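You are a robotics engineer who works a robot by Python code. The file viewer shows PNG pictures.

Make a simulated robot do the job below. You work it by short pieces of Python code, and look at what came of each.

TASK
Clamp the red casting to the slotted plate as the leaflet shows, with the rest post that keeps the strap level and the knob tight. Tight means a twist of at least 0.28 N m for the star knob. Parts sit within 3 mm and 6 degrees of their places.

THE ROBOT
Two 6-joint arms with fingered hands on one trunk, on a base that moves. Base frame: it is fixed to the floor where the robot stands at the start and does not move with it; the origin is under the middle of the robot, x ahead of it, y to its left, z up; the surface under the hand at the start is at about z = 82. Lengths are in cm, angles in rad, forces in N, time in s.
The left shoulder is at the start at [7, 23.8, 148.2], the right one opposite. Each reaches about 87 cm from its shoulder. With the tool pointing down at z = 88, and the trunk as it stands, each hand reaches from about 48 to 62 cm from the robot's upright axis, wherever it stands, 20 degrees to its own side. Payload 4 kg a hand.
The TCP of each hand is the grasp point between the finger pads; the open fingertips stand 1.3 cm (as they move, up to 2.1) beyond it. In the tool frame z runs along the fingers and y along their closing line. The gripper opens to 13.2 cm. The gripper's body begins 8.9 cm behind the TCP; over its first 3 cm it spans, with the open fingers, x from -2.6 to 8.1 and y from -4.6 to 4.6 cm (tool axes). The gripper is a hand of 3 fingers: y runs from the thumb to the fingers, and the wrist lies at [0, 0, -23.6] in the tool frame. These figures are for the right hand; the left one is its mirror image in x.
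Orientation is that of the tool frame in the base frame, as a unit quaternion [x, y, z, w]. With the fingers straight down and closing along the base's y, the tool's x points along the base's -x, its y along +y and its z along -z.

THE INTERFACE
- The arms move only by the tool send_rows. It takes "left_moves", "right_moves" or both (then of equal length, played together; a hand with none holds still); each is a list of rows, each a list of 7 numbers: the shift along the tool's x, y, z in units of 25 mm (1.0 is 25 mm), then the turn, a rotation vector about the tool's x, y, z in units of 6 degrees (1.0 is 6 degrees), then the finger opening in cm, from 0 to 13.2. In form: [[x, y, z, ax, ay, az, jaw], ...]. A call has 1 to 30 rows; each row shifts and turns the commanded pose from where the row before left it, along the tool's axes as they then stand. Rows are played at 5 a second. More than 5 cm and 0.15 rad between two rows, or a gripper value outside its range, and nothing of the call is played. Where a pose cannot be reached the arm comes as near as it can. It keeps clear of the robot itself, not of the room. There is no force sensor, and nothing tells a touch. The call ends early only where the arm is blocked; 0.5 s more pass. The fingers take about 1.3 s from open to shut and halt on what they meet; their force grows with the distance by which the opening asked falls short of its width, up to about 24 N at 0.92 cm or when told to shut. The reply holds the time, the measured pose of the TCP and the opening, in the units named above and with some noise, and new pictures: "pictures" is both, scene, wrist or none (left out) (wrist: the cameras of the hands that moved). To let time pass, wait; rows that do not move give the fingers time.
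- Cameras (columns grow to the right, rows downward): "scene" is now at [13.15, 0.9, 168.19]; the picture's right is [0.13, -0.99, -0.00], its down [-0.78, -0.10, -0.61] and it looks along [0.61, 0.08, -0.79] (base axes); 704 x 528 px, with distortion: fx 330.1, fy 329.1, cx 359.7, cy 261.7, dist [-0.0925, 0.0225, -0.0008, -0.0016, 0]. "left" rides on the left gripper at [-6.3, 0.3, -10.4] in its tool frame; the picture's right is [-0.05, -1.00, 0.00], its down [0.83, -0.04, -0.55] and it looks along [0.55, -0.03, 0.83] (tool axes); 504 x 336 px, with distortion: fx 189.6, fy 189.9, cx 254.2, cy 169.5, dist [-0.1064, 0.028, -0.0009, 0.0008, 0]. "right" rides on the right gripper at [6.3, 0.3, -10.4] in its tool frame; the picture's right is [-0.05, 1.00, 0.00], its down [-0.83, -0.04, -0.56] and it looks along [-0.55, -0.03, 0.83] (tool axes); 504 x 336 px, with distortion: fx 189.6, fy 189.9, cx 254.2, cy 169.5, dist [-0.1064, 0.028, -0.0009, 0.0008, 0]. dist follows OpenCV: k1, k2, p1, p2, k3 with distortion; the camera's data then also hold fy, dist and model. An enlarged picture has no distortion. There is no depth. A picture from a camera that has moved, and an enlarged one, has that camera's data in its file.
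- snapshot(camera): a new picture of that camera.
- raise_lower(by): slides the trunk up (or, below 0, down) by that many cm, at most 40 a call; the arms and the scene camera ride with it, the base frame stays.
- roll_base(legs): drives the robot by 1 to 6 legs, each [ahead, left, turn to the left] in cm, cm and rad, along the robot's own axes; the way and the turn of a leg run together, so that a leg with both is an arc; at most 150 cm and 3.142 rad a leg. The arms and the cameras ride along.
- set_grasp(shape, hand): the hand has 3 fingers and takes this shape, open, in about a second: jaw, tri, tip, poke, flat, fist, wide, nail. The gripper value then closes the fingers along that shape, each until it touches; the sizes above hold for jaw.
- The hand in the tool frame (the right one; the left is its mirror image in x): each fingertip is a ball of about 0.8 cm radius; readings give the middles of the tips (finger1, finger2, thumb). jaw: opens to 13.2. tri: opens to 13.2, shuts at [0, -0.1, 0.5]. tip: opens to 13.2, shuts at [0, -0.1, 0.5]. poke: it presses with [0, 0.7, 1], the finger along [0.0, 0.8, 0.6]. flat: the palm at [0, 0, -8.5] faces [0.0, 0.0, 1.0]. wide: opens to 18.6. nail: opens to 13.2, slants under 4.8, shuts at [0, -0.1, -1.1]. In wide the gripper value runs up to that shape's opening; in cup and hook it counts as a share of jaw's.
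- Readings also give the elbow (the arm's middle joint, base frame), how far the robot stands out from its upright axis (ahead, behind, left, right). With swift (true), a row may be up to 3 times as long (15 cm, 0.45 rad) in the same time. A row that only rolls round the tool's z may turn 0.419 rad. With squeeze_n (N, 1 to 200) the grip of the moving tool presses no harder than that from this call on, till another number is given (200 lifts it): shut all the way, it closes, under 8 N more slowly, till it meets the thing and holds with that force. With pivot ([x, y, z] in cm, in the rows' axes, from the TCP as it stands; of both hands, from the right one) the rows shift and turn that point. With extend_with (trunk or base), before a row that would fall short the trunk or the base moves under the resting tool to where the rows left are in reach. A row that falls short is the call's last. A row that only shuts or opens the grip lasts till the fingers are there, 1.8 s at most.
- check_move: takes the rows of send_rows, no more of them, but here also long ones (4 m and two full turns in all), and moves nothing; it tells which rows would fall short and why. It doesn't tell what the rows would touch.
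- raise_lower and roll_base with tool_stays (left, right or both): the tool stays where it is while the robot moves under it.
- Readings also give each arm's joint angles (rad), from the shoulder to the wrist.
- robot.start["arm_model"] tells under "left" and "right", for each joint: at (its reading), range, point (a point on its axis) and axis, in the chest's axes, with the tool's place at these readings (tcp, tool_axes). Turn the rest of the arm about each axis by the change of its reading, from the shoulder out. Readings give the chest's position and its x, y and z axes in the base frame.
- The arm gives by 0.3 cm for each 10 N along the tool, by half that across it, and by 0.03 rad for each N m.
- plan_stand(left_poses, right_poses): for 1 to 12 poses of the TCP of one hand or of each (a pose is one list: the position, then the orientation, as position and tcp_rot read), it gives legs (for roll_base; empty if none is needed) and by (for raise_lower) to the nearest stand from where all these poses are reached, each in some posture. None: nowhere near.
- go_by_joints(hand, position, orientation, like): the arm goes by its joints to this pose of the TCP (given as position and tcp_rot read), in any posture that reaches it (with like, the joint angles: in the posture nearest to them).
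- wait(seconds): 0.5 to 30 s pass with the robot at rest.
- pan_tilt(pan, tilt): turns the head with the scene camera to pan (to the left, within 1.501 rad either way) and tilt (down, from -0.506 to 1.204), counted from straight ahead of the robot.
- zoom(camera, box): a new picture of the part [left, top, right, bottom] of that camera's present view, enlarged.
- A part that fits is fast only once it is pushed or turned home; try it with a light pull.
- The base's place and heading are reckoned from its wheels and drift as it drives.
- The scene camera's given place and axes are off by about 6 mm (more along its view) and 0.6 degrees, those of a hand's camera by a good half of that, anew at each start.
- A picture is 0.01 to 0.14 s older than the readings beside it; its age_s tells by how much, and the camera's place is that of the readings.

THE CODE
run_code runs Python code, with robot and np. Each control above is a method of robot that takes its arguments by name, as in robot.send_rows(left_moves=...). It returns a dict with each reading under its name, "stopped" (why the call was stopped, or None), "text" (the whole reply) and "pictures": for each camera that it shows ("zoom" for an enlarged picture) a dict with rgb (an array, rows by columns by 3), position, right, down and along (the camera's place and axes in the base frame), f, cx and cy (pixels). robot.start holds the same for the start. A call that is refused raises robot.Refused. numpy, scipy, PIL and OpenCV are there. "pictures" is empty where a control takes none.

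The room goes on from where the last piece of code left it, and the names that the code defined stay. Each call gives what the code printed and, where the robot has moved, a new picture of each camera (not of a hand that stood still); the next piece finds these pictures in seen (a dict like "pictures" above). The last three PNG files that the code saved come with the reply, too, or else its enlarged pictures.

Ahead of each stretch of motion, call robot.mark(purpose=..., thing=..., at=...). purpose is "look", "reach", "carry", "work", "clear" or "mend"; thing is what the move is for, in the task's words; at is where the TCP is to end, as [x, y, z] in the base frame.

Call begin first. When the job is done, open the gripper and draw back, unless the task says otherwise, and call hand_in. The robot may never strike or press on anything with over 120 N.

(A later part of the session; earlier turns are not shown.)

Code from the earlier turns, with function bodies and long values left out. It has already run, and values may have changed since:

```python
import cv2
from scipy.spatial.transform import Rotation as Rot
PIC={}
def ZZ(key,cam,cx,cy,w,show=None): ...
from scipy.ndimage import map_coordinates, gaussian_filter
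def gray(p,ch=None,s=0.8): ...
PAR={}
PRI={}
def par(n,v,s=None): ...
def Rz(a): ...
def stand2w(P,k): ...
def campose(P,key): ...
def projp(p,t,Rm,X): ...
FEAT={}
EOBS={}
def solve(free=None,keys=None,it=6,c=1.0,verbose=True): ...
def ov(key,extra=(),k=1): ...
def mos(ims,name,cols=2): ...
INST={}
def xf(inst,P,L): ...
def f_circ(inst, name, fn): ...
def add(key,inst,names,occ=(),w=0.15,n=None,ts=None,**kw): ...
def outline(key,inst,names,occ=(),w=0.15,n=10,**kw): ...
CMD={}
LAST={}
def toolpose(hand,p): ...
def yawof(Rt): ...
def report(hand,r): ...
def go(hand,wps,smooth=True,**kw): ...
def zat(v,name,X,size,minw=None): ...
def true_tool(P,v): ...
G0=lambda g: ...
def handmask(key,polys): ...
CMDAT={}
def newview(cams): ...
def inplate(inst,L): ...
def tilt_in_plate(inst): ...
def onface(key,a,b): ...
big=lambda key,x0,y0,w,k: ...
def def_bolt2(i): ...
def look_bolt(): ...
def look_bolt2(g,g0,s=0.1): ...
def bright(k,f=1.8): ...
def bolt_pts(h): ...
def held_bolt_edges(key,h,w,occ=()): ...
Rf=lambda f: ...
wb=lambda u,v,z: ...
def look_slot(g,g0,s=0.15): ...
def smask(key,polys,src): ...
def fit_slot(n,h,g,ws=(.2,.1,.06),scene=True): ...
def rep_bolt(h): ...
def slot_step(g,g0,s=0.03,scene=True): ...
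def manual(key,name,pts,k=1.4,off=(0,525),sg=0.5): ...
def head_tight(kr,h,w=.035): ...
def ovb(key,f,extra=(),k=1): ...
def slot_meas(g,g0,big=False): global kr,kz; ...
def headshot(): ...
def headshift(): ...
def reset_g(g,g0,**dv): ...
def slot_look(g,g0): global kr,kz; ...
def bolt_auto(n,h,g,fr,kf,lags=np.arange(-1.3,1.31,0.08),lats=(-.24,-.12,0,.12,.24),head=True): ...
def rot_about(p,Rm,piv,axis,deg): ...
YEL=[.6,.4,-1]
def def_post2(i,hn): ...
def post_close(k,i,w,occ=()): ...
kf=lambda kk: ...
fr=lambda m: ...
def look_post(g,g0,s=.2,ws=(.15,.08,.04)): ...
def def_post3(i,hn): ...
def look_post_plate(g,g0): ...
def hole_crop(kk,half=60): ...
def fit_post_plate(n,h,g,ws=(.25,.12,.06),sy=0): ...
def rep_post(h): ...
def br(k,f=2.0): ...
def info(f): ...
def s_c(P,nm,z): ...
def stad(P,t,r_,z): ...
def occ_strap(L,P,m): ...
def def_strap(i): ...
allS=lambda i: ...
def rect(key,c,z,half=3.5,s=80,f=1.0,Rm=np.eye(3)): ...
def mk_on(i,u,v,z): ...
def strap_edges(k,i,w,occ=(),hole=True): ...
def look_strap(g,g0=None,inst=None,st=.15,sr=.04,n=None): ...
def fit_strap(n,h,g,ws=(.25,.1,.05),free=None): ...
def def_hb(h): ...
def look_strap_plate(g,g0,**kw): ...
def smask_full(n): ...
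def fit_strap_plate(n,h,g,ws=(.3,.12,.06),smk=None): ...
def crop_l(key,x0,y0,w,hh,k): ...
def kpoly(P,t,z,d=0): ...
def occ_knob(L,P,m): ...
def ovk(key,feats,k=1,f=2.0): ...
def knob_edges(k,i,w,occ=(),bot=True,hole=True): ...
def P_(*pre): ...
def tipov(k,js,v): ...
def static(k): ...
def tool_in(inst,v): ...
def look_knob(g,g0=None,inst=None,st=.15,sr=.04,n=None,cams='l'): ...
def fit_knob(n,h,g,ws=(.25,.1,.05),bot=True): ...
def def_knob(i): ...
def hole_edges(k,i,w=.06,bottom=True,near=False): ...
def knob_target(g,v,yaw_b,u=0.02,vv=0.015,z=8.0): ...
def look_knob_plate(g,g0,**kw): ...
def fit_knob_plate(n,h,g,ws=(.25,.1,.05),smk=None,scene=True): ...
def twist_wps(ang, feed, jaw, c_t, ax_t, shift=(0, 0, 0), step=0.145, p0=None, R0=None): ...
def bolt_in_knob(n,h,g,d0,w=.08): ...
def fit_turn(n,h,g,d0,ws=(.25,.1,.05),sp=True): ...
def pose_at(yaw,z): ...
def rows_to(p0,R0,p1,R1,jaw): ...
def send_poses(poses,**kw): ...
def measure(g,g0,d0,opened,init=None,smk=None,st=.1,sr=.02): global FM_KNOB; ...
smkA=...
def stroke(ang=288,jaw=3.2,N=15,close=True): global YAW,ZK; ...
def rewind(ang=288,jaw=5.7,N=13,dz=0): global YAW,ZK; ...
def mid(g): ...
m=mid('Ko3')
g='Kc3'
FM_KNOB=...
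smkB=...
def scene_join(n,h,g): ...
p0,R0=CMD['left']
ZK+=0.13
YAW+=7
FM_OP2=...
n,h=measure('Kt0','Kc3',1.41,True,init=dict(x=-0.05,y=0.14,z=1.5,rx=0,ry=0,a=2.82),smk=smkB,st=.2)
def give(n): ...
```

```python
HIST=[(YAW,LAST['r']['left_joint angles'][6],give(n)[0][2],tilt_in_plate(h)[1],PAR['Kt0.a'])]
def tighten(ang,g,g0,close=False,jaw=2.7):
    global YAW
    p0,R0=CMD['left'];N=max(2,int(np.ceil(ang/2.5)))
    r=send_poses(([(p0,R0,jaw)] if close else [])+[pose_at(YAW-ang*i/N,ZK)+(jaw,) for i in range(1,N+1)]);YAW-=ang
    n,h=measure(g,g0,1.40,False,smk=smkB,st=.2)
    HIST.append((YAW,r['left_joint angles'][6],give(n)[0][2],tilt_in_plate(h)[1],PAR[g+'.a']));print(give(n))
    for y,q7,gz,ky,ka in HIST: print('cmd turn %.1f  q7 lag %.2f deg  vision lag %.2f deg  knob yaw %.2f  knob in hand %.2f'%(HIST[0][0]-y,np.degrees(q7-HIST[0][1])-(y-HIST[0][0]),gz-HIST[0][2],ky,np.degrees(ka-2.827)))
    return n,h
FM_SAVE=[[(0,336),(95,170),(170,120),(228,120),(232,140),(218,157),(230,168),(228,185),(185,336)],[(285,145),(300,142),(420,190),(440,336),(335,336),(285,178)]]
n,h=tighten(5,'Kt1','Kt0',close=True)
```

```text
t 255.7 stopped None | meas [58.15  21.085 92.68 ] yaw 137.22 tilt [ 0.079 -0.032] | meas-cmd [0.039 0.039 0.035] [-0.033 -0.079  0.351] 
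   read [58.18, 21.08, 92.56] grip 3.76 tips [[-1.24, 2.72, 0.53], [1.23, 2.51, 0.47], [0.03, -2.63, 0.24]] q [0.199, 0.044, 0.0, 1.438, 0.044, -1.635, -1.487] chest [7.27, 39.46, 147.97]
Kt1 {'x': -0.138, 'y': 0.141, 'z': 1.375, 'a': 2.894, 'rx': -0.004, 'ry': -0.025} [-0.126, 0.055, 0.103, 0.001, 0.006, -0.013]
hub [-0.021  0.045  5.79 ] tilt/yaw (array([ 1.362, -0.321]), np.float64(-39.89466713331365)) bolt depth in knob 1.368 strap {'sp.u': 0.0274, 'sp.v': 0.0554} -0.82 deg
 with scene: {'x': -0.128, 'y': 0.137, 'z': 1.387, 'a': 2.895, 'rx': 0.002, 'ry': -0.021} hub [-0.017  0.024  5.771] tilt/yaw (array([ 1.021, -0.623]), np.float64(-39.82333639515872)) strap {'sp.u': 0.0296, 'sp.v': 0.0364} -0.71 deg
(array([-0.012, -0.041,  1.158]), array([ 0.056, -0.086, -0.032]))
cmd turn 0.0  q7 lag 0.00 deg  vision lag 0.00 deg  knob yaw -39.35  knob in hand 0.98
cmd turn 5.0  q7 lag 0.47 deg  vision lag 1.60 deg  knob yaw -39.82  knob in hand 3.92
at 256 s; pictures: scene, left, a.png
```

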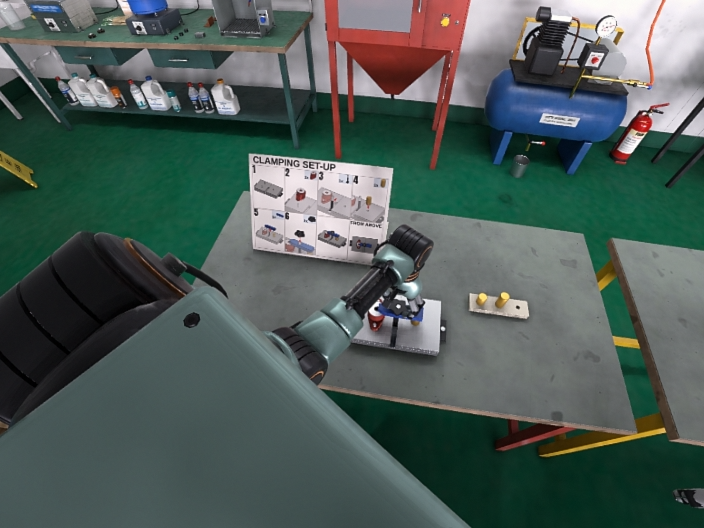

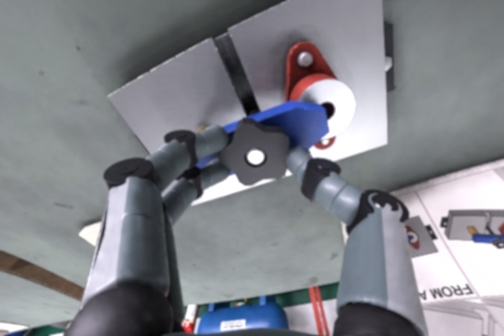

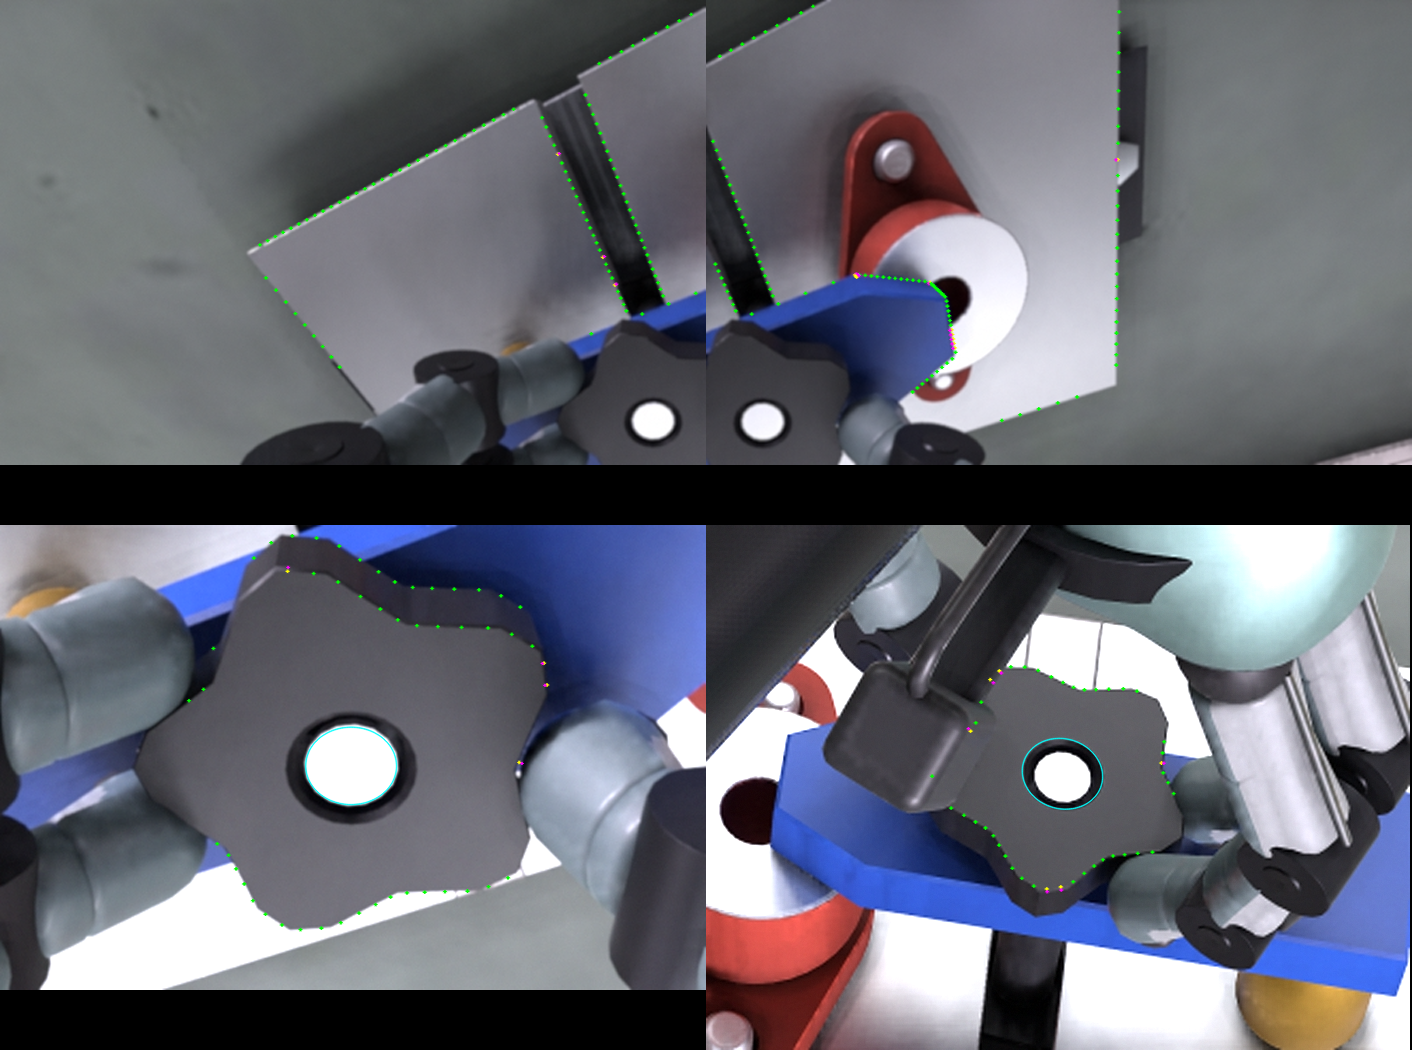

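```python
n,h=tighten(5,'Kt2','Kt1')
```

```text
t 256.5 stopped None | meas [58.281 20.887 92.687] yaw 132.24 tilt [-0.105 -0.048] | meas-cmd [ 0.16  -0.152  0.042] [-0.048  0.106  0.368] 
   read [58.37, 20.88, 92.7] grip 3.76 tips [[-1.24, 2.72, 0.53], [1.23, 2.51, 0.47], [0.03, -2.63, 0.24]] q [0.206, 0.044, 0.0, 1.431, 0.045, -1.635, -1.574] chest [7.35, 39.43, 147.91]
Kt2 {'x': -0.136, 'y': 0.173, 'z': 1.373, 'a': 2.875, 'rx': 0.004, 'ry': -0.008} [-0.036, 0.002, 0.071, 0.002, 0.0, -0.002]
hub [ 0.074 -0.064  5.789] tilt/yaw (array([ 0.481, -0.384]), np.float64(-46.66934000224376)) bolt depth in knob 1.392 strap {'sp.u': 0.0112, 'sp.v': 0.0456} -1.02 deg
 with scene: {'x': -0.183, 'y': 0.17, 'z': 1.307, 'a': 2.895, 'rx': 0.012, 'ry': -0.005} hub [ 0.031 -0.042  5.851] tilt/yaw (array([ 0.11 , -0.694]), np.float64(-45.549960739572434)) strap {'sp.u': 0.0211, 'sp.v': 0.0356} -0.81 deg
(array([0.017, 0.201, 0.461]), array([ 0.142, -0.193, -0.033]))
cmd turn 0.0  q7 lag 0.00 deg  vision lag 0.00 deg  knob yaw -39.35  knob in hand 0.98
cmd turn 5.0  q7 lag 0.47 deg  vision lag 1.60 deg  knob yaw -39.82  knob in hand 3.92
cmd turn 10.0  q7 lag 0.49 deg  vision lag 0.90 deg  knob yaw -45.55  knob in hand 3.89
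at 256 s; pictures: scene, left, a.png
```

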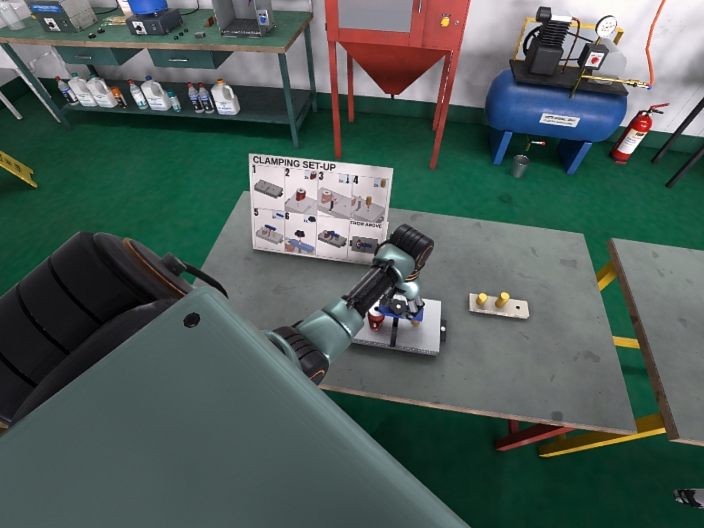

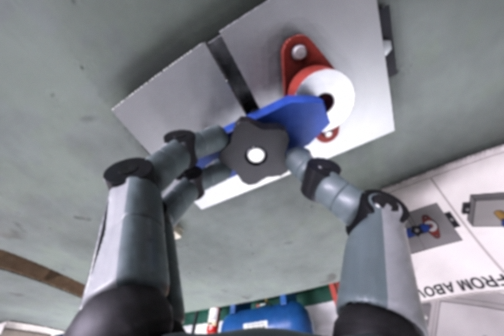

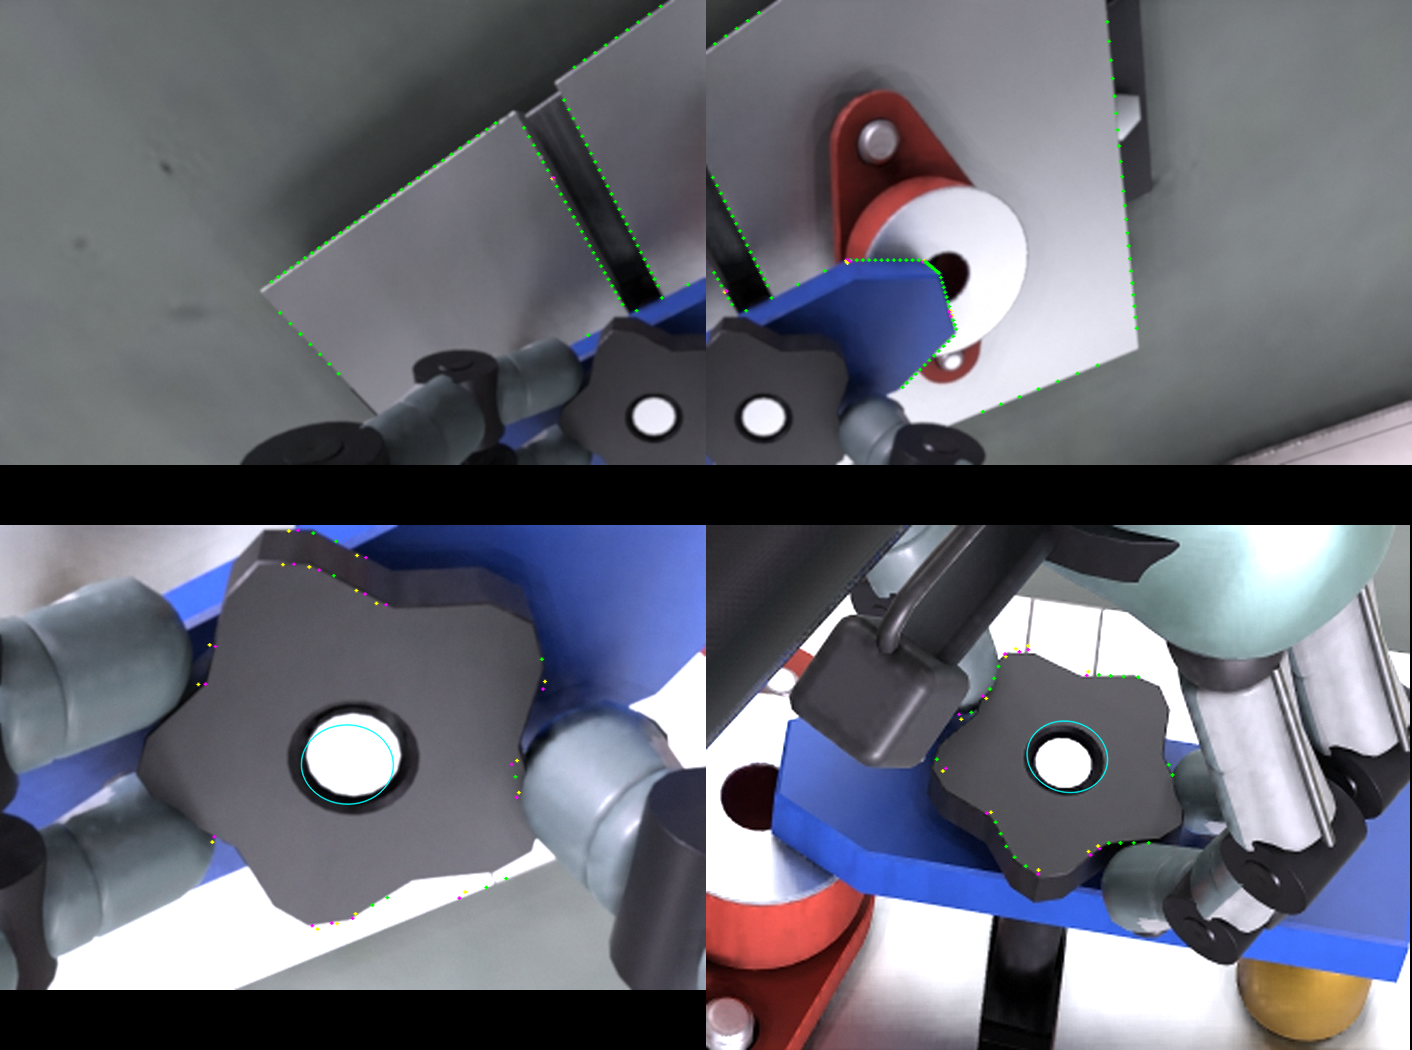

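```python
def refit(n,g,init,fm):
    global FM_KNOB
    h=f'{g}{n}';FM_KNOB=fm
    for k in [k for k in EOBS if k[1].startswith(h+':')]: EOBS.pop(k)
    for c_,s_ in (('x',.3),('y',.2),('z',.1),('a',.2),('rx',.01),('ry',.01)): par(f'{g}.{c_}',init[c_],s_)
    for c in range(3): PRI[f'vl{n}.t{c}']=(0,.3);PRI[f'vl{n}.r{c}']=(0,.02)
    for c in ('u','v','a'): PRI['sp.'+c]=(PAR['sp.'+c],.1 if c!='a' else .03)
    for w in (.2,.1,.05):
        knob_edges(f'l{n}_knob',h,w,hole=False)
        f_circ(h,'bt',lambda P:(0,0,P[g+'.d'],P['B.rt']));add(f'l{n}_kA',h,'bt',w=w,n=24)
        for kk in ('plateA','plateB','plateC'):
            add(f'l{n}_{kk}','pl','nL nR far left right',(h,'ct','sp','po'),w=min(w,.1),n=30);strap_edges(f'l{n}_{kk}','sp',min(w,.1),(h,))
        if w<.15: knob_edges(f's{n}_held',h,w,hole=False,bot=False)
        solve(lambda m:m.startswith((g+'.',f'vl{n}.',f'vs{n}.')) or m in ('sp.u','sp.v','sp.a'),lambda k:k.split('_')[0] in (f'l{n}',f's{n}'),c=1,verbose=False)
    Rt,tp=true_tool(PAR,f'l{n}');Rs,ts=stand2w(PAR,7);cp,cR=CMDAT[f'l{n}']
    print(g,{k:round(float(v),3) for k,v in G0(g).items()},'d %.3f'%PAR[g+'.d'],'hub',inplate(h,[0,0,0]),tilt_in_plate(h),'strap',P_('sp.u','sp.v'),'%.2f'%np.degrees(PAR['sp.a']),'\n   give',np.degrees(Rot.from_matrix(Rs.T@Rt@cR.T).as_rotvec()),Rs.T@(tp-ts)-cp)
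    return ovk(f'l{n}_knob',[],1.4,1.5)
ims=[refit(n-3,'Kc3',dict(x=-.69,y=.14,z=1.35,a=2.937,rx=0,ry=0),FM_SAVE),refit(n-2,'Kt0',dict(x=-.05,y=.1,z=1.45,a=2.844,rx=0,ry=0),FM_OP2),refit(n-1,'Kt1',dict(x=-.11,y=.14,z=1.42,a=2.895,rx=0,ry=0),FM_SAVE),refit(n,'Kt2',dict(x=-.25,y=.13,z=1.42,a=2.98,rx=0,ry=0),FM_SAVE)]
mos(ims,'a.png',2)
```

```text
Kc3 {'x': -0.693, 'y': 0.151, 'z': 1.334, 'a': 2.941, 'rx': 0.0, 'ry': -0.012} d 1.383 hub [-0.001  0.023  5.74 ] (array([ 0.103, -0.261]), np.float64(-39.49673481731695)) strap {'sp.u': 0.0203, 'sp.v': 0.0378} -0.69 
   give [-0.228 -0.474  0.877] [ 0.472 -0.476  0.02 ]
Kt0 {'x': -0.068, 'y': 0.103, 'z': 1.425, 'a': 2.844, 'rx': 0.003, 'ry': -0.018} d 1.358 hub [-0.005  0.012  5.776] (array([ 0.76 , -0.558]), np.float64(-39.388482825203035)) strap {'sp.u': 0.033, 'sp.v': 0.0345} -0.73 
   give [-0.045 -0.109 -0.454] [ 0.004 -0.085  0.011]
Kt1 {'x': -0.114, 'y': 0.138, 'z': 1.406, 'a': 2.896, 'rx': 0.002, 'ry': -0.015} d 1.364 hub [0.    0.016 5.75 ] (array([ 0.73 , -0.476]), np.float64(-39.767784235440466)) strap {'sp.u': 0.0303, 'sp.v': 0.0356} -0.71 
   give [ 0.025 -0.005  1.187] [ 0.061 -0.09  -0.034]
Kt2 {'x': -0.233, 'y': 0.123, 'z': 1.418, 'a': 2.984, 'rx': 0.003, 'ry': -0.01} d 1.366 hub [0.013 0.008 5.737] (array([ 0.585, -0.497]), np.float64(-40.431948189710276)) strap {'sp.u': 0.0224, 'sp.v': 0.0319} -0.83 
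   give [0.112 0.187 0.459] [ 0.137 -0.211 -0.037]
at 256 s; pictures: a.png
```

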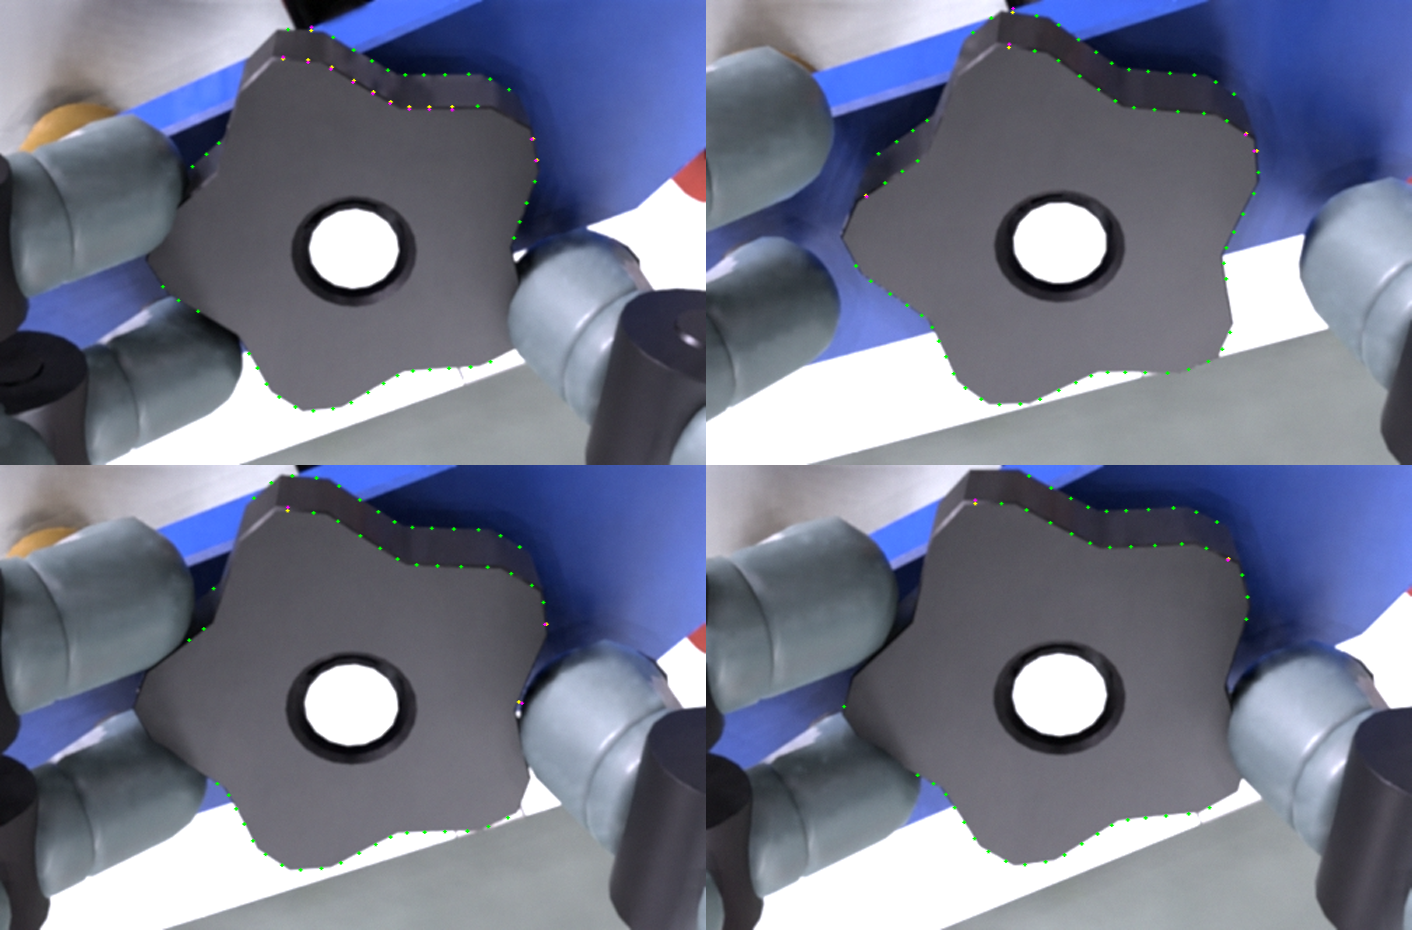

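```python
def vgive(n):
    for c in range(3): PRI[f'vl{n}.t{c}']=(0,.3);PRI[f'vl{n}.r{c}']=(0,.02)
    solve(lambda m:m.startswith(f'vl{n}.'),lambda k:k.startswith(f'l{n}_plate'),c=1,verbose=False)
    Rt,tp=true_tool(PAR,f'l{n}');Rs,ts=stand2w(PAR,7);cp,cR=CMDAT[f'l{n}'];mp,mR=toolpose('left',PIC[f'l{n}_full'])
    return np.degrees(Rot.from_matrix(Rs.T@Rt@cR.T).as_rotvec())[2],np.degrees(Rot.from_matrix(mR@cR.T).as_rotvec())[2],yawof(cR),[PIC[f'l{n}_{k}'].get('age_s') for k in ('full','plateA','plateB')]
names={int(k[-3:]):k[:-3] for k in INST if k[0]=='K' and k[-3:].isdigit() and int(k[-3:])>=217}
for m in sorted(names): print(m,names[m],*[np.round(x,2) if not isinstance(x,list) else x for x in vgive(m)])
n,h=look_knob_plate('Kt2b','Kt2');PAR['Kt2b.d']=1.366;PRI['Kt2b.d']=(1.366,.1)
for kk in ('knob','kA','plateA','plateB','plateC'): handmask(f'l{n}_{kk}',FM_SAVE)
for kk in ('plate','held'): handmask(f's{n}_{kk}',smkB)
for c in 'tr':
    for i in range(3): PAR[f'vl{n}.{c}{i}']=PAR[f'vl{n-1}.{c}{i}']
add(f's{n}_plate','pl','nL nR far right sL sR',('bp',h,'po','ct','sp'),w=.1,n=24)
im=refit(n,'Kt2b',G0('Kt2'),FM_SAVE);print(vgive(n),list(PIC[f'l{n}_full'].keys()))
```

```text
217 Kc -0.26 -0.39 25.02 [0.126, 0.126, 0.126]
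218 Kd -0.37 -0.31 25.02 [0.121, 0.121, 0.121]
219 Ke -0.34 -0.36 25.02 [0.118, 0.118, 0.118]
220 Kf -0.36 -0.34 25.02 [0.113, 0.113, 0.113]
221 Kg -0.35 -0.37 25.02 [0.109, 0.109, 0.109]
222 Kh 0.22 -0.06 -138.3 [0.122, 0.122, 0.122]
223 Ki 0.63 -0.2 57.87 [0.118, 0.118, 0.118]
224 Kj -0.51 -0.07 -14.13 [0.132, 0.132, 0.132]
225 Kk -0.05 -0.06 57.87 [0.111, 0.111, 0.111]
226 Ko0 -0.43 -0.29 -14.13 [0.126, 0.126, 0.126]
227 Kc0 -0.26 -0.1 57.87 [0.105, 0.105, 0.105]
228 Ko1 -0.47 0.09 -14.13 [0.119, 0.119, 0.119]
229 Kc1 0.52 -0.17 57.87 [0.116, 0.116, 0.116]
230 Ko2 -0.71 -0.07 -14.13 [0.131, 0.131, 0.131]
231 Kc2 0.73 -0.08 57.87 [0.128, 0.128, 0.128]
232 Ko3 -0.64 -0.36 -9.13 [0.109, 0.109, 0.109]
233 Kc3 0.87 0.31 134.87 [0.126, 0.126, 0.126]
234 Kt0 -0.44 -0.06 141.87 [0.117, 0.117, 0.117]
235 Kt1 1.19 0.35 136.87 [0.111, 0.111, 0.111]
236 Kt2 0.47 0.37 131.87 [0.107, 0.107, 0.107]
Kt2b {'x': -0.249, 'y': 0.123, 'z': 1.396, 'a': 2.984, 'rx': 0.003, 'ry': -0.014} d 1.362 hub [-0.01  -0.004  5.761] (array([ 0.749, -0.671]), np.float64(-40.42869972735444)) strap {'sp.u': -0.0007, 'sp.v': 0.0075} -1.02 
   give [0.151 0.115 0.494] [ 0.121 -0.23  -0.034]
(np.float64(0.4975158687599168), np.float64(0.36791906178082867), np.float64(131.8691793774699), [0.107, 0.107, 0.107]) ['position', 'right', 'down', 'along', 'f', 'cx', 'cy', 'fy', 'dist', 'model', 'age_s', 'rgb', '_R']
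at 256 s; pictures: 1077_zoom.png, 1078_zoom.png, 1079_zoom.png
```

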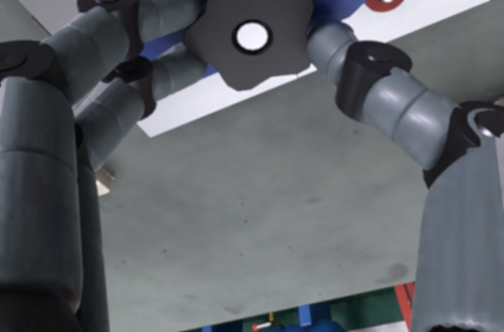

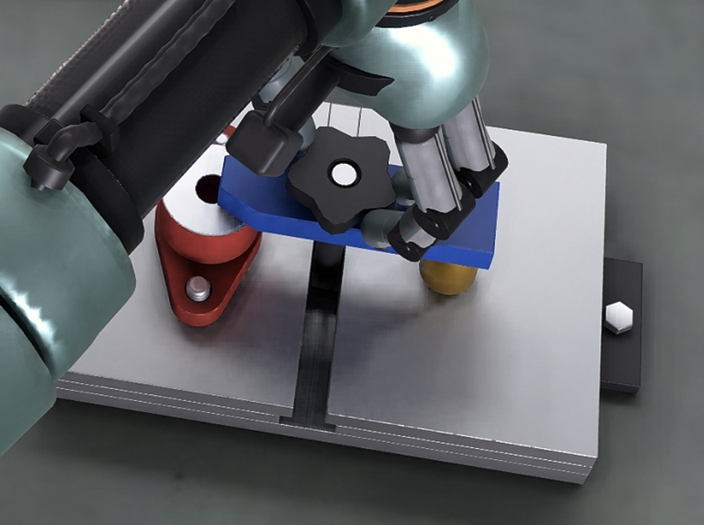

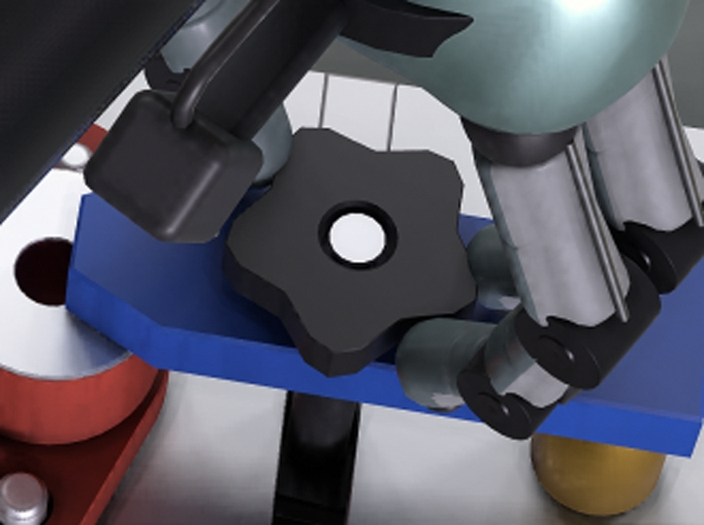

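```python
KY=-40.43
def tighten2(ang,g,g0,jaw=2.7,close=False,xy=None):
    global YAW,KY
    p0,R0=CMD['left'];N=max(2,int(np.ceil(ang/2.5)))
    r=send_poses(([(p0,R0,jaw)] if close else [])+[pose_at(YAW-ang*i/N,ZK)+(jaw,) for i in range(1,N+1)]+[pose_at(YAW-ang,ZK)+(jaw,)]);YAW-=ang
    q7=r['left_joint angles'][6];print('q7 lag %.2f'%(np.degrees(q7-HIST[0][1])-(YAW-HIST[0][0])))
    n,h=look_knob_plate(g,g0);par(g+'.d',1.366,.1)
    for kk in ('knob','kA','plateA','plateB','plateC'): handmask(f'l{n}_{kk}',FM_SAVE)
    for kk in ('plate','held'): handmask(f's{n}_{kk}',smkB)
    add(f's{n}_plate','pl','nL nR far right sL sR',('bp',h,'po','ct','sp'),w=.1,n=24)
    for w in (.25,.1):
        for kk in ('plateA','plateB','plateC'): add(f'l{n}_{kk}','pl','nL nR far left right',(h,'ct','sp','po'),w=w,n=30)
        for c in range(3): PRI[f'vl{n}.t{c}']=(0,.2);PRI[f'vl{n}.r{c}']=(0,.01)
        solve(lambda m:m.startswith(f'vl{n}.'),lambda k:k.startswith(f'l{n}_plate'),c=2,verbose=False)
    # start from the knob on the bolt's axis; try several angles
    Rt,tp=true_tool(PAR,f'l{n}');L=Rt.T@(xf('pl',PAR,[0.005,0.01,5.75])-tp);bestc=None
    for c_,v_ in zip('xyz',L): PAR[f'{g}.{c_}']=v_
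    k=f'l{n}_knob';gr=gray(PIC[k],None,1.0);gm=np.hypot(*np.gradient(gr));t,Rm=campose(PAR,k)
    for a in np.arange(2.827-0.3,2.827+0.95,.01):
        PAR[g+'.a']=a;U=projp(PIC[k],t,Rm,FEAT[h+':top'](PAR,t,np.linspace(0,1,200)));s=np.minimum(map_coordinates(gm,U[:,::-1].T,order=1,mode='nearest'),4).mean()
        if bestc is None or s>bestc[0]: bestc=(s,a)
    im=refit(n,g,dict(x=L[0],y=L[1],z=L[2],a=bestc[1],rx=0,ry=0),FM_SAVE)
    mos([im,ovk(f's{n}_held',[],1,1.5)],'a.png',2);return n,h
n,h=tighten2(10,'Kt3','Kt2')
```

```text
t 257.6 stopped None | meas [58.35  20.815 92.715] yaw 122.82 tilt [0.122 0.122] | meas-cmd [ 0.211 -0.206  0.07 ] [ 0.121 -0.123  0.947] 
   read [58.54, 20.76, 92.54] grip 3.71 tips [[-1.24, 2.72, 0.53], [1.21, 2.41, 0.42], [0.03, -2.63, 0.24]] q [0.206, 0.04, 0.0, 1.433, 0.037, -1.635, -1.74] chest [7.38, 39.35, 147.95]
q7 lag 0.98
Kt3 {'x': -0.39, 'y': 0.129, 'z': 1.424, 'a': 3.081, 'rx': -0.002, 'ry': -0.011} d 1.370 hub [ 0.001 -0.005  5.735] (array([ 0.477, -0.382]), np.float64(-43.735330754820545)) strap {'sp.u': 0.0005, 'sp.v': 0.011} -1.10 
   give [ 0.041 -0.074  1.626] [ 0.174 -0.366 -0.032]
at 258 s; pictures: scene, left, a.png
```

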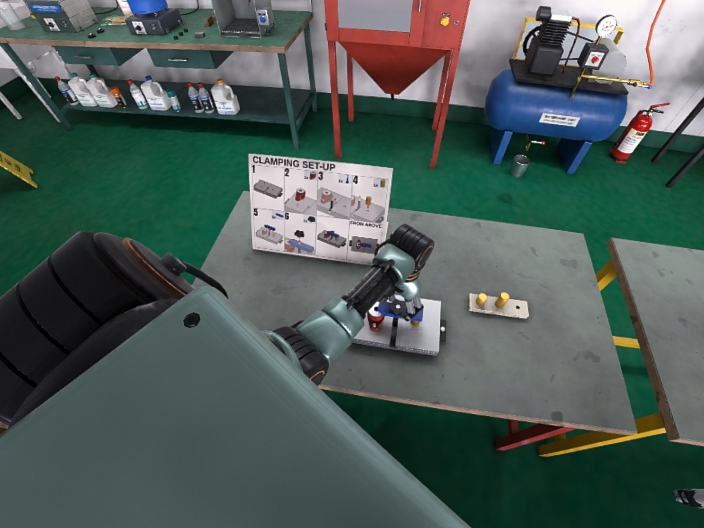

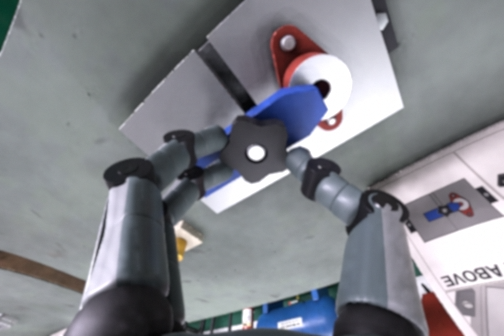

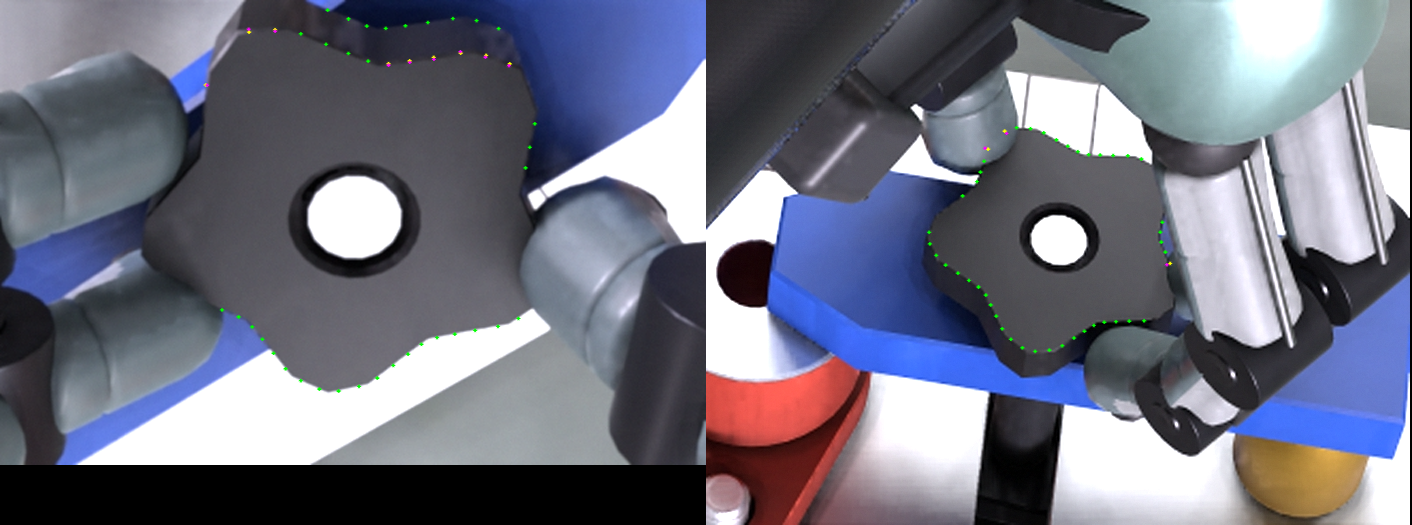

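```python
r=robot.wait(seconds=1.0);report('left',r)
q7=r['left_joint angles'][6];print('q7 lag %.2f'%(np.degrees(q7-HIST[0][1])-(YAW-HIST[0][0])))
g='Kt3b';n,h=look_knob_plate(g,'Kt3');par(g+'.d',1.37,.1)
for kk in ('knob','kA','plateA','plateB','plateC'): handmask(f'l{n}_{kk}',FM_SAVE)
for kk in ('plate','held'): handmask(f's{n}_{kk}',smkB)
add(f's{n}_plate','pl','nL nR far right sL sR',('bp',h,'po','ct','sp'),w=.1,n=24);strap_edges(f's{n}_plate','sp',.1,(h,))
for w in (.25,.1):
    for kk in ('plateA','plateB','plateC'): add(f'l{n}_{kk}','pl','nL nR far left right',(h,'ct','sp','po'),w=w,n=30)
    for c in range(3): PRI[f'vl{n}.t{c}']=(0,.2);PRI[f'vl{n}.r{c}']=(0,.01)
    solve(lambda m:m.startswith(f'vl{n}.'),lambda k:k.startswith(f'l{n}_plate'),c=2,verbose=False)
im=refit(n,g,G0('Kt3'),FM_SAVE);mos([im,ovk(f's{n}_held',[],1,1.5)],'a.png',2)
```

```text
t 258.6 stopped None | meas [58.354 20.818 92.714] yaw 122.83 tilt [0.114 0.088] | meas-cmd [ 0.215 -0.202  0.069] [ 0.087 -0.115  0.965] 
   read [58.54, 20.77, 92.54] grip 3.71 tips [[-1.24, 2.72, 0.53], [1.21, 2.41, 0.42], [0.03, -2.63, 0.24]] q [0.206, 0.04, 0.0, 1.433, 0.037, -1.635, -1.738] chest [7.37, 39.36, 147.95]
q7 lag 1.09
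Kt3b {'x': -0.396, 'y': 0.13, 'z': 1.419, 'a': 3.08, 'rx': -0.003, 'ry': -0.014} d 1.365 hub [-0.003  0.011  5.747] (array([ 0.649, -0.578]), np.float64(-44.38825797333058)) strap {'sp.u': 0.0171, 'sp.v': 0.0259} -0.90 
   give [ 0.179 -0.108  1.036] [ 0.175 -0.36  -0.025]
at 259 s; pictures: scene, a.png
```

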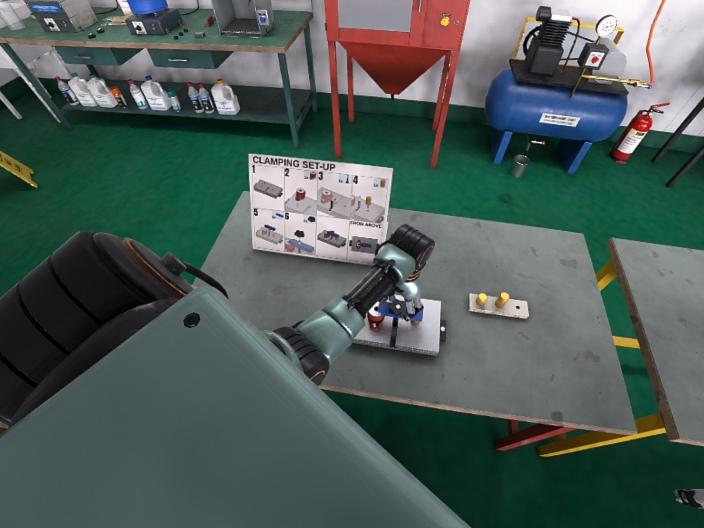

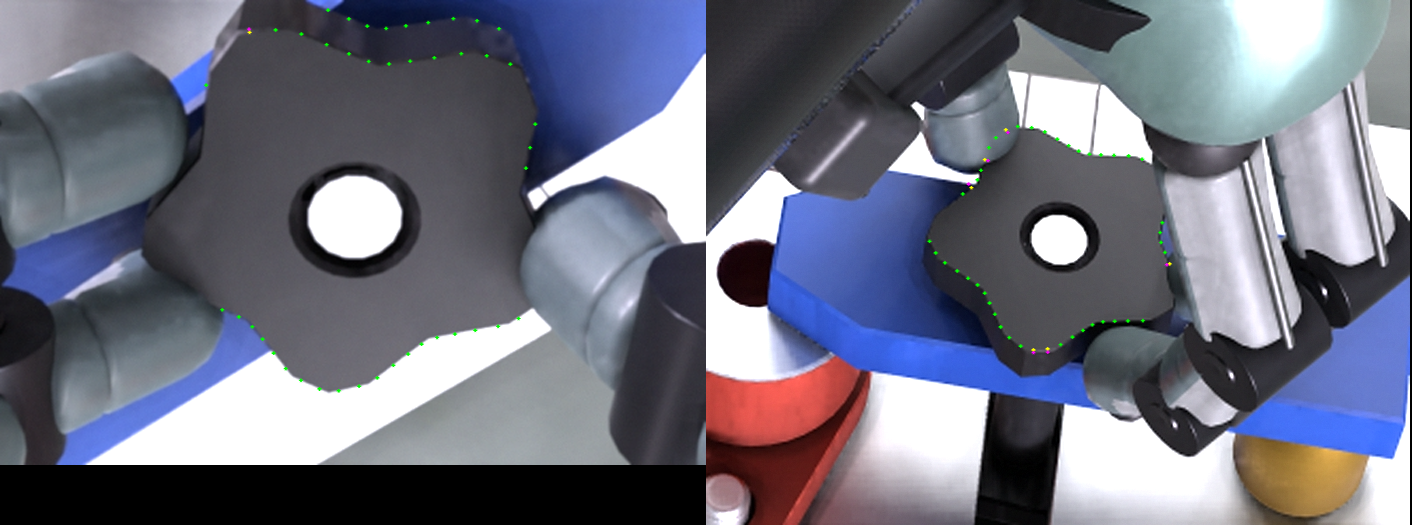

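```python
p0,R0=CMD['left'];dirb=-R0[:,0]
pe=p0+27*dirb+[0,0,4.5]
robot.mark(purpose='clear',thing='star knob',at=[float(x) for x in pe])
r=go('left',[(p0,R0,6.2,1),(p0+[0,0,3.2],R0,6.8,1.1),(p0+4*dirb+[0,0,4.5],R0,7.5,2.2),(pe,R0,10,3)])
n=newview('ls');print(n)
zat(f's{n}','plate',xf('pl',PAR,[0,0,1]),11.5);zat(f's{n}','held',xf('sp',PAR,[[0,-6,-1],[0,5,1]]),1.5,minw=40);zat(f's{n}','slot',xf('pl',PAR,[-1,0,0]),2.5,minw=30)
zat(f'l{n}','all',xf('pl',PAR,[0,0,3]),8);zat(f'l{n}','kn',xf('pl',PAR,[0,0,6]),2.5,minw=36)
mos([PIC[f's{n}_plate']['rgb'],br(f's{n}_slot',2.2),cv2.resize(PIC[f'l{n}_all']['rgb'],None,fx=1.4,fy=1.4),cv2.resize(br(f'l{n}_kn',1.5),None,fx=1.4,fy=1.4)],'a.png',2)
```

```text
t 261.9 stopped None | meas [44.077 43.696 97.289] yaw 121.67 tilt [ 0.219 -0.011] | meas-cmd [ 0.195 -0.255  0.144] [-0.011 -0.219 -0.203] 
   read [44.07, 43.69, 97.3] grip 9.8 tips [[-1.13, 5.79, 0.51], [1.19, 5.83, 0.52], [0.05, -5.98, 0.36]] q [-0.682, 0.497, 0.0, 2.299, 0.377, -1.553, -1.429] chest [7.13, 39.7, 147.92]
240
at 262 s; pictures: scene, left, a.png
```

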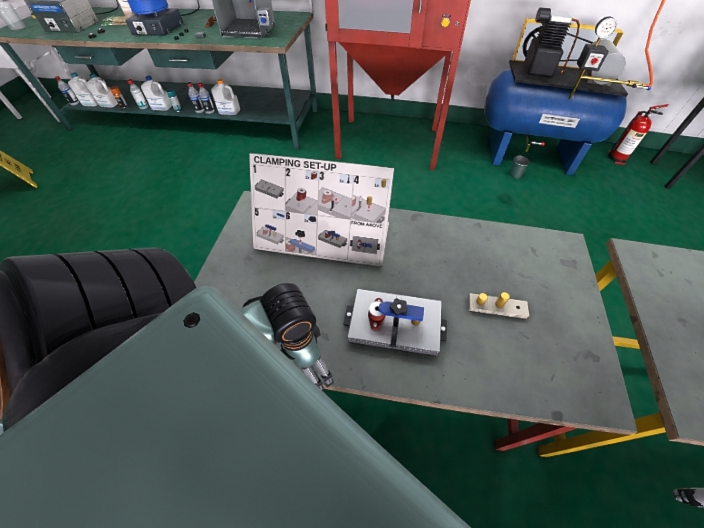

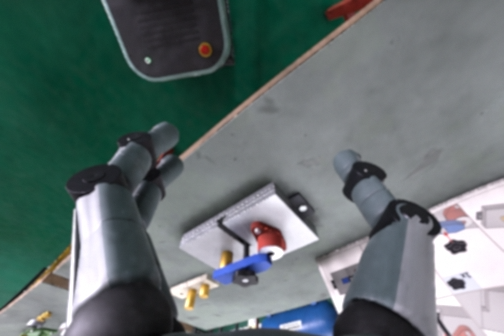

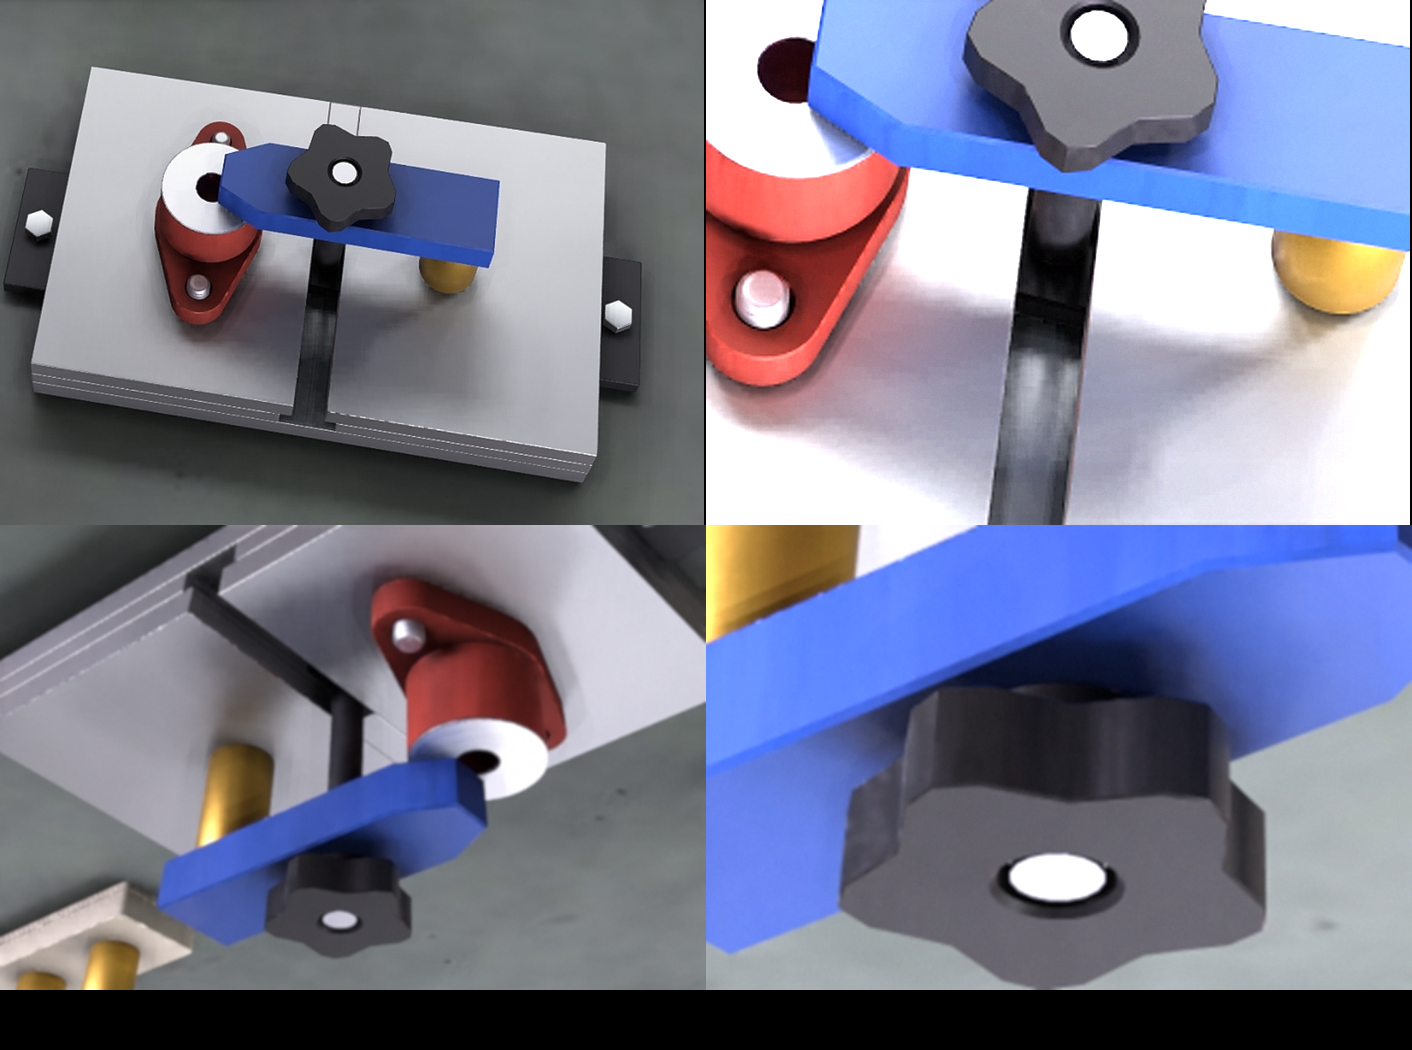

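```python
par('kf.u',0,.3);par('kf.v',0.01,.3);par('kf.z',5.75,.3);par('kf.a',np.radians(-44.3),.1)
INST['kf']=lambda P:(INST['pl'](P)[0]@Rz(P['kf.a']),xf('pl',P,[P['kf.u'],P['kf.v'],P['kf.z']]));def_knob('kf')
par('kf.d',1.365,.1);f_circ('kf','bt',lambda P:(0,0,P['kf.d'],P['B.rt']))
PRI['sp.z']=(4.0,.3);PRI['sp.rx']=(0,.03);PRI['sp.ry']=(0,.03);PRI['S.t']=(1.55,.3)
ZZ(f'l{n}_pl','left',250,240,170)
for c in range(3): PRI[f'vl{n}.t{c}']=(0,.2);PRI[f'vl{n}.r{c}']=(0,.006)
for w in (.3,.15,.07):
    add(f's{n}_plate','pl','nL nR far left right sL sR',('bp','kf','po','ct','sp'),w=min(w,.1),n=24);add(f'l{n}_pl','pl','nL nR far left right',('bp','kf','po','ct','sp'),w=w,n=24)
    for k in (f's{n}_held',f'l{n}_all'): strap_edges(k,'sp',w,('kf',));add(k,'ct','top',('sp','kf'),w=min(w,.15),n=40)
    if w<.2:
        for k in (f's{n}_held',f'l{n}_kn'): knob_edges(k,'kf',w,hole=False,bot=False);add(k,'kf','bt',w=w,n=20)
        add(f'l{n}_all','po','silL silR',('sp','kf'),w=w,n=8,ch=YEL);outline(f's{n}_plate','po','foot',('sp',),w=w,n=30,ch=YEL)
    solve(lambda m:m.startswith(('kf.','sp.',f'vl{n}.',f'vs{n}.','S.t','ct.','po.u','po.v')),lambda k:k.split('_')[0] in (f'l{n}',f's{n}'),c=1.5,verbose=False)
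print(P_('kf.','sp.','S.t','ct.','po.'),'knob yaw %.2f'%np.degrees(PAR['kf.a']),'strap yaw %.2f'%np.degrees(PAR['sp.a']))
print('strap top',PAR['sp.z']+PAR['S.t'],'star underside',PAR['kf.z']+PAR['K.z0'],'bolt top',PAR['kf.z']+PAR['kf.d'])
for rr in (1.0,1.1,1.2): FEAT[f'kf:hub{rr}']=lambda P,cam,t,rr=rr:xf('kf',P,np.c_[rr*np.cos(2*np.pi*t),rr*np.sin(2*np.pi*t),0*t+P['sp.z']+P['S.t']-P['kf.z']])
mos([ovk(f'l{n}_kn',['kf:hub1.1'],1.4,2.2),ov(f'l{n}_all',k=1.4),ov(f's{n}_held'),np.ascontiguousarray(cv2.resize(br(f'l{n}_kn',3.0),None,fx=1.4,fy=1.4)[::-1,::-1])],'a.png',2)
```

```text
{'S.t': 1.5138, 'po.u': 0.0416, 'po.v': -5.2453, 'po.z': -0.0113, 'ct.u': 0.0076, 'ct.v': 5.4192, 'ct.z': 3.9971, 'sp.u': 0.0089, 'sp.v': 0.0165, 'sp.z': 4.0686, 'sp.a': -0.0117, 'sp.rx': 0.0025, 'sp.ry': -0.0001, 'kf.u': 0.0221, 'kf.v': -0.0056, 'kf.z': 5.7487, 'kf.a': -0.7675, 'kf.d': 1.3294} knob yaw -43.98 strap yaw -0.67
strap top 5.582415985494776 star underside 6.2046395155867575 bolt top 7.0781417370283
at 262 s; pictures: a.png
```

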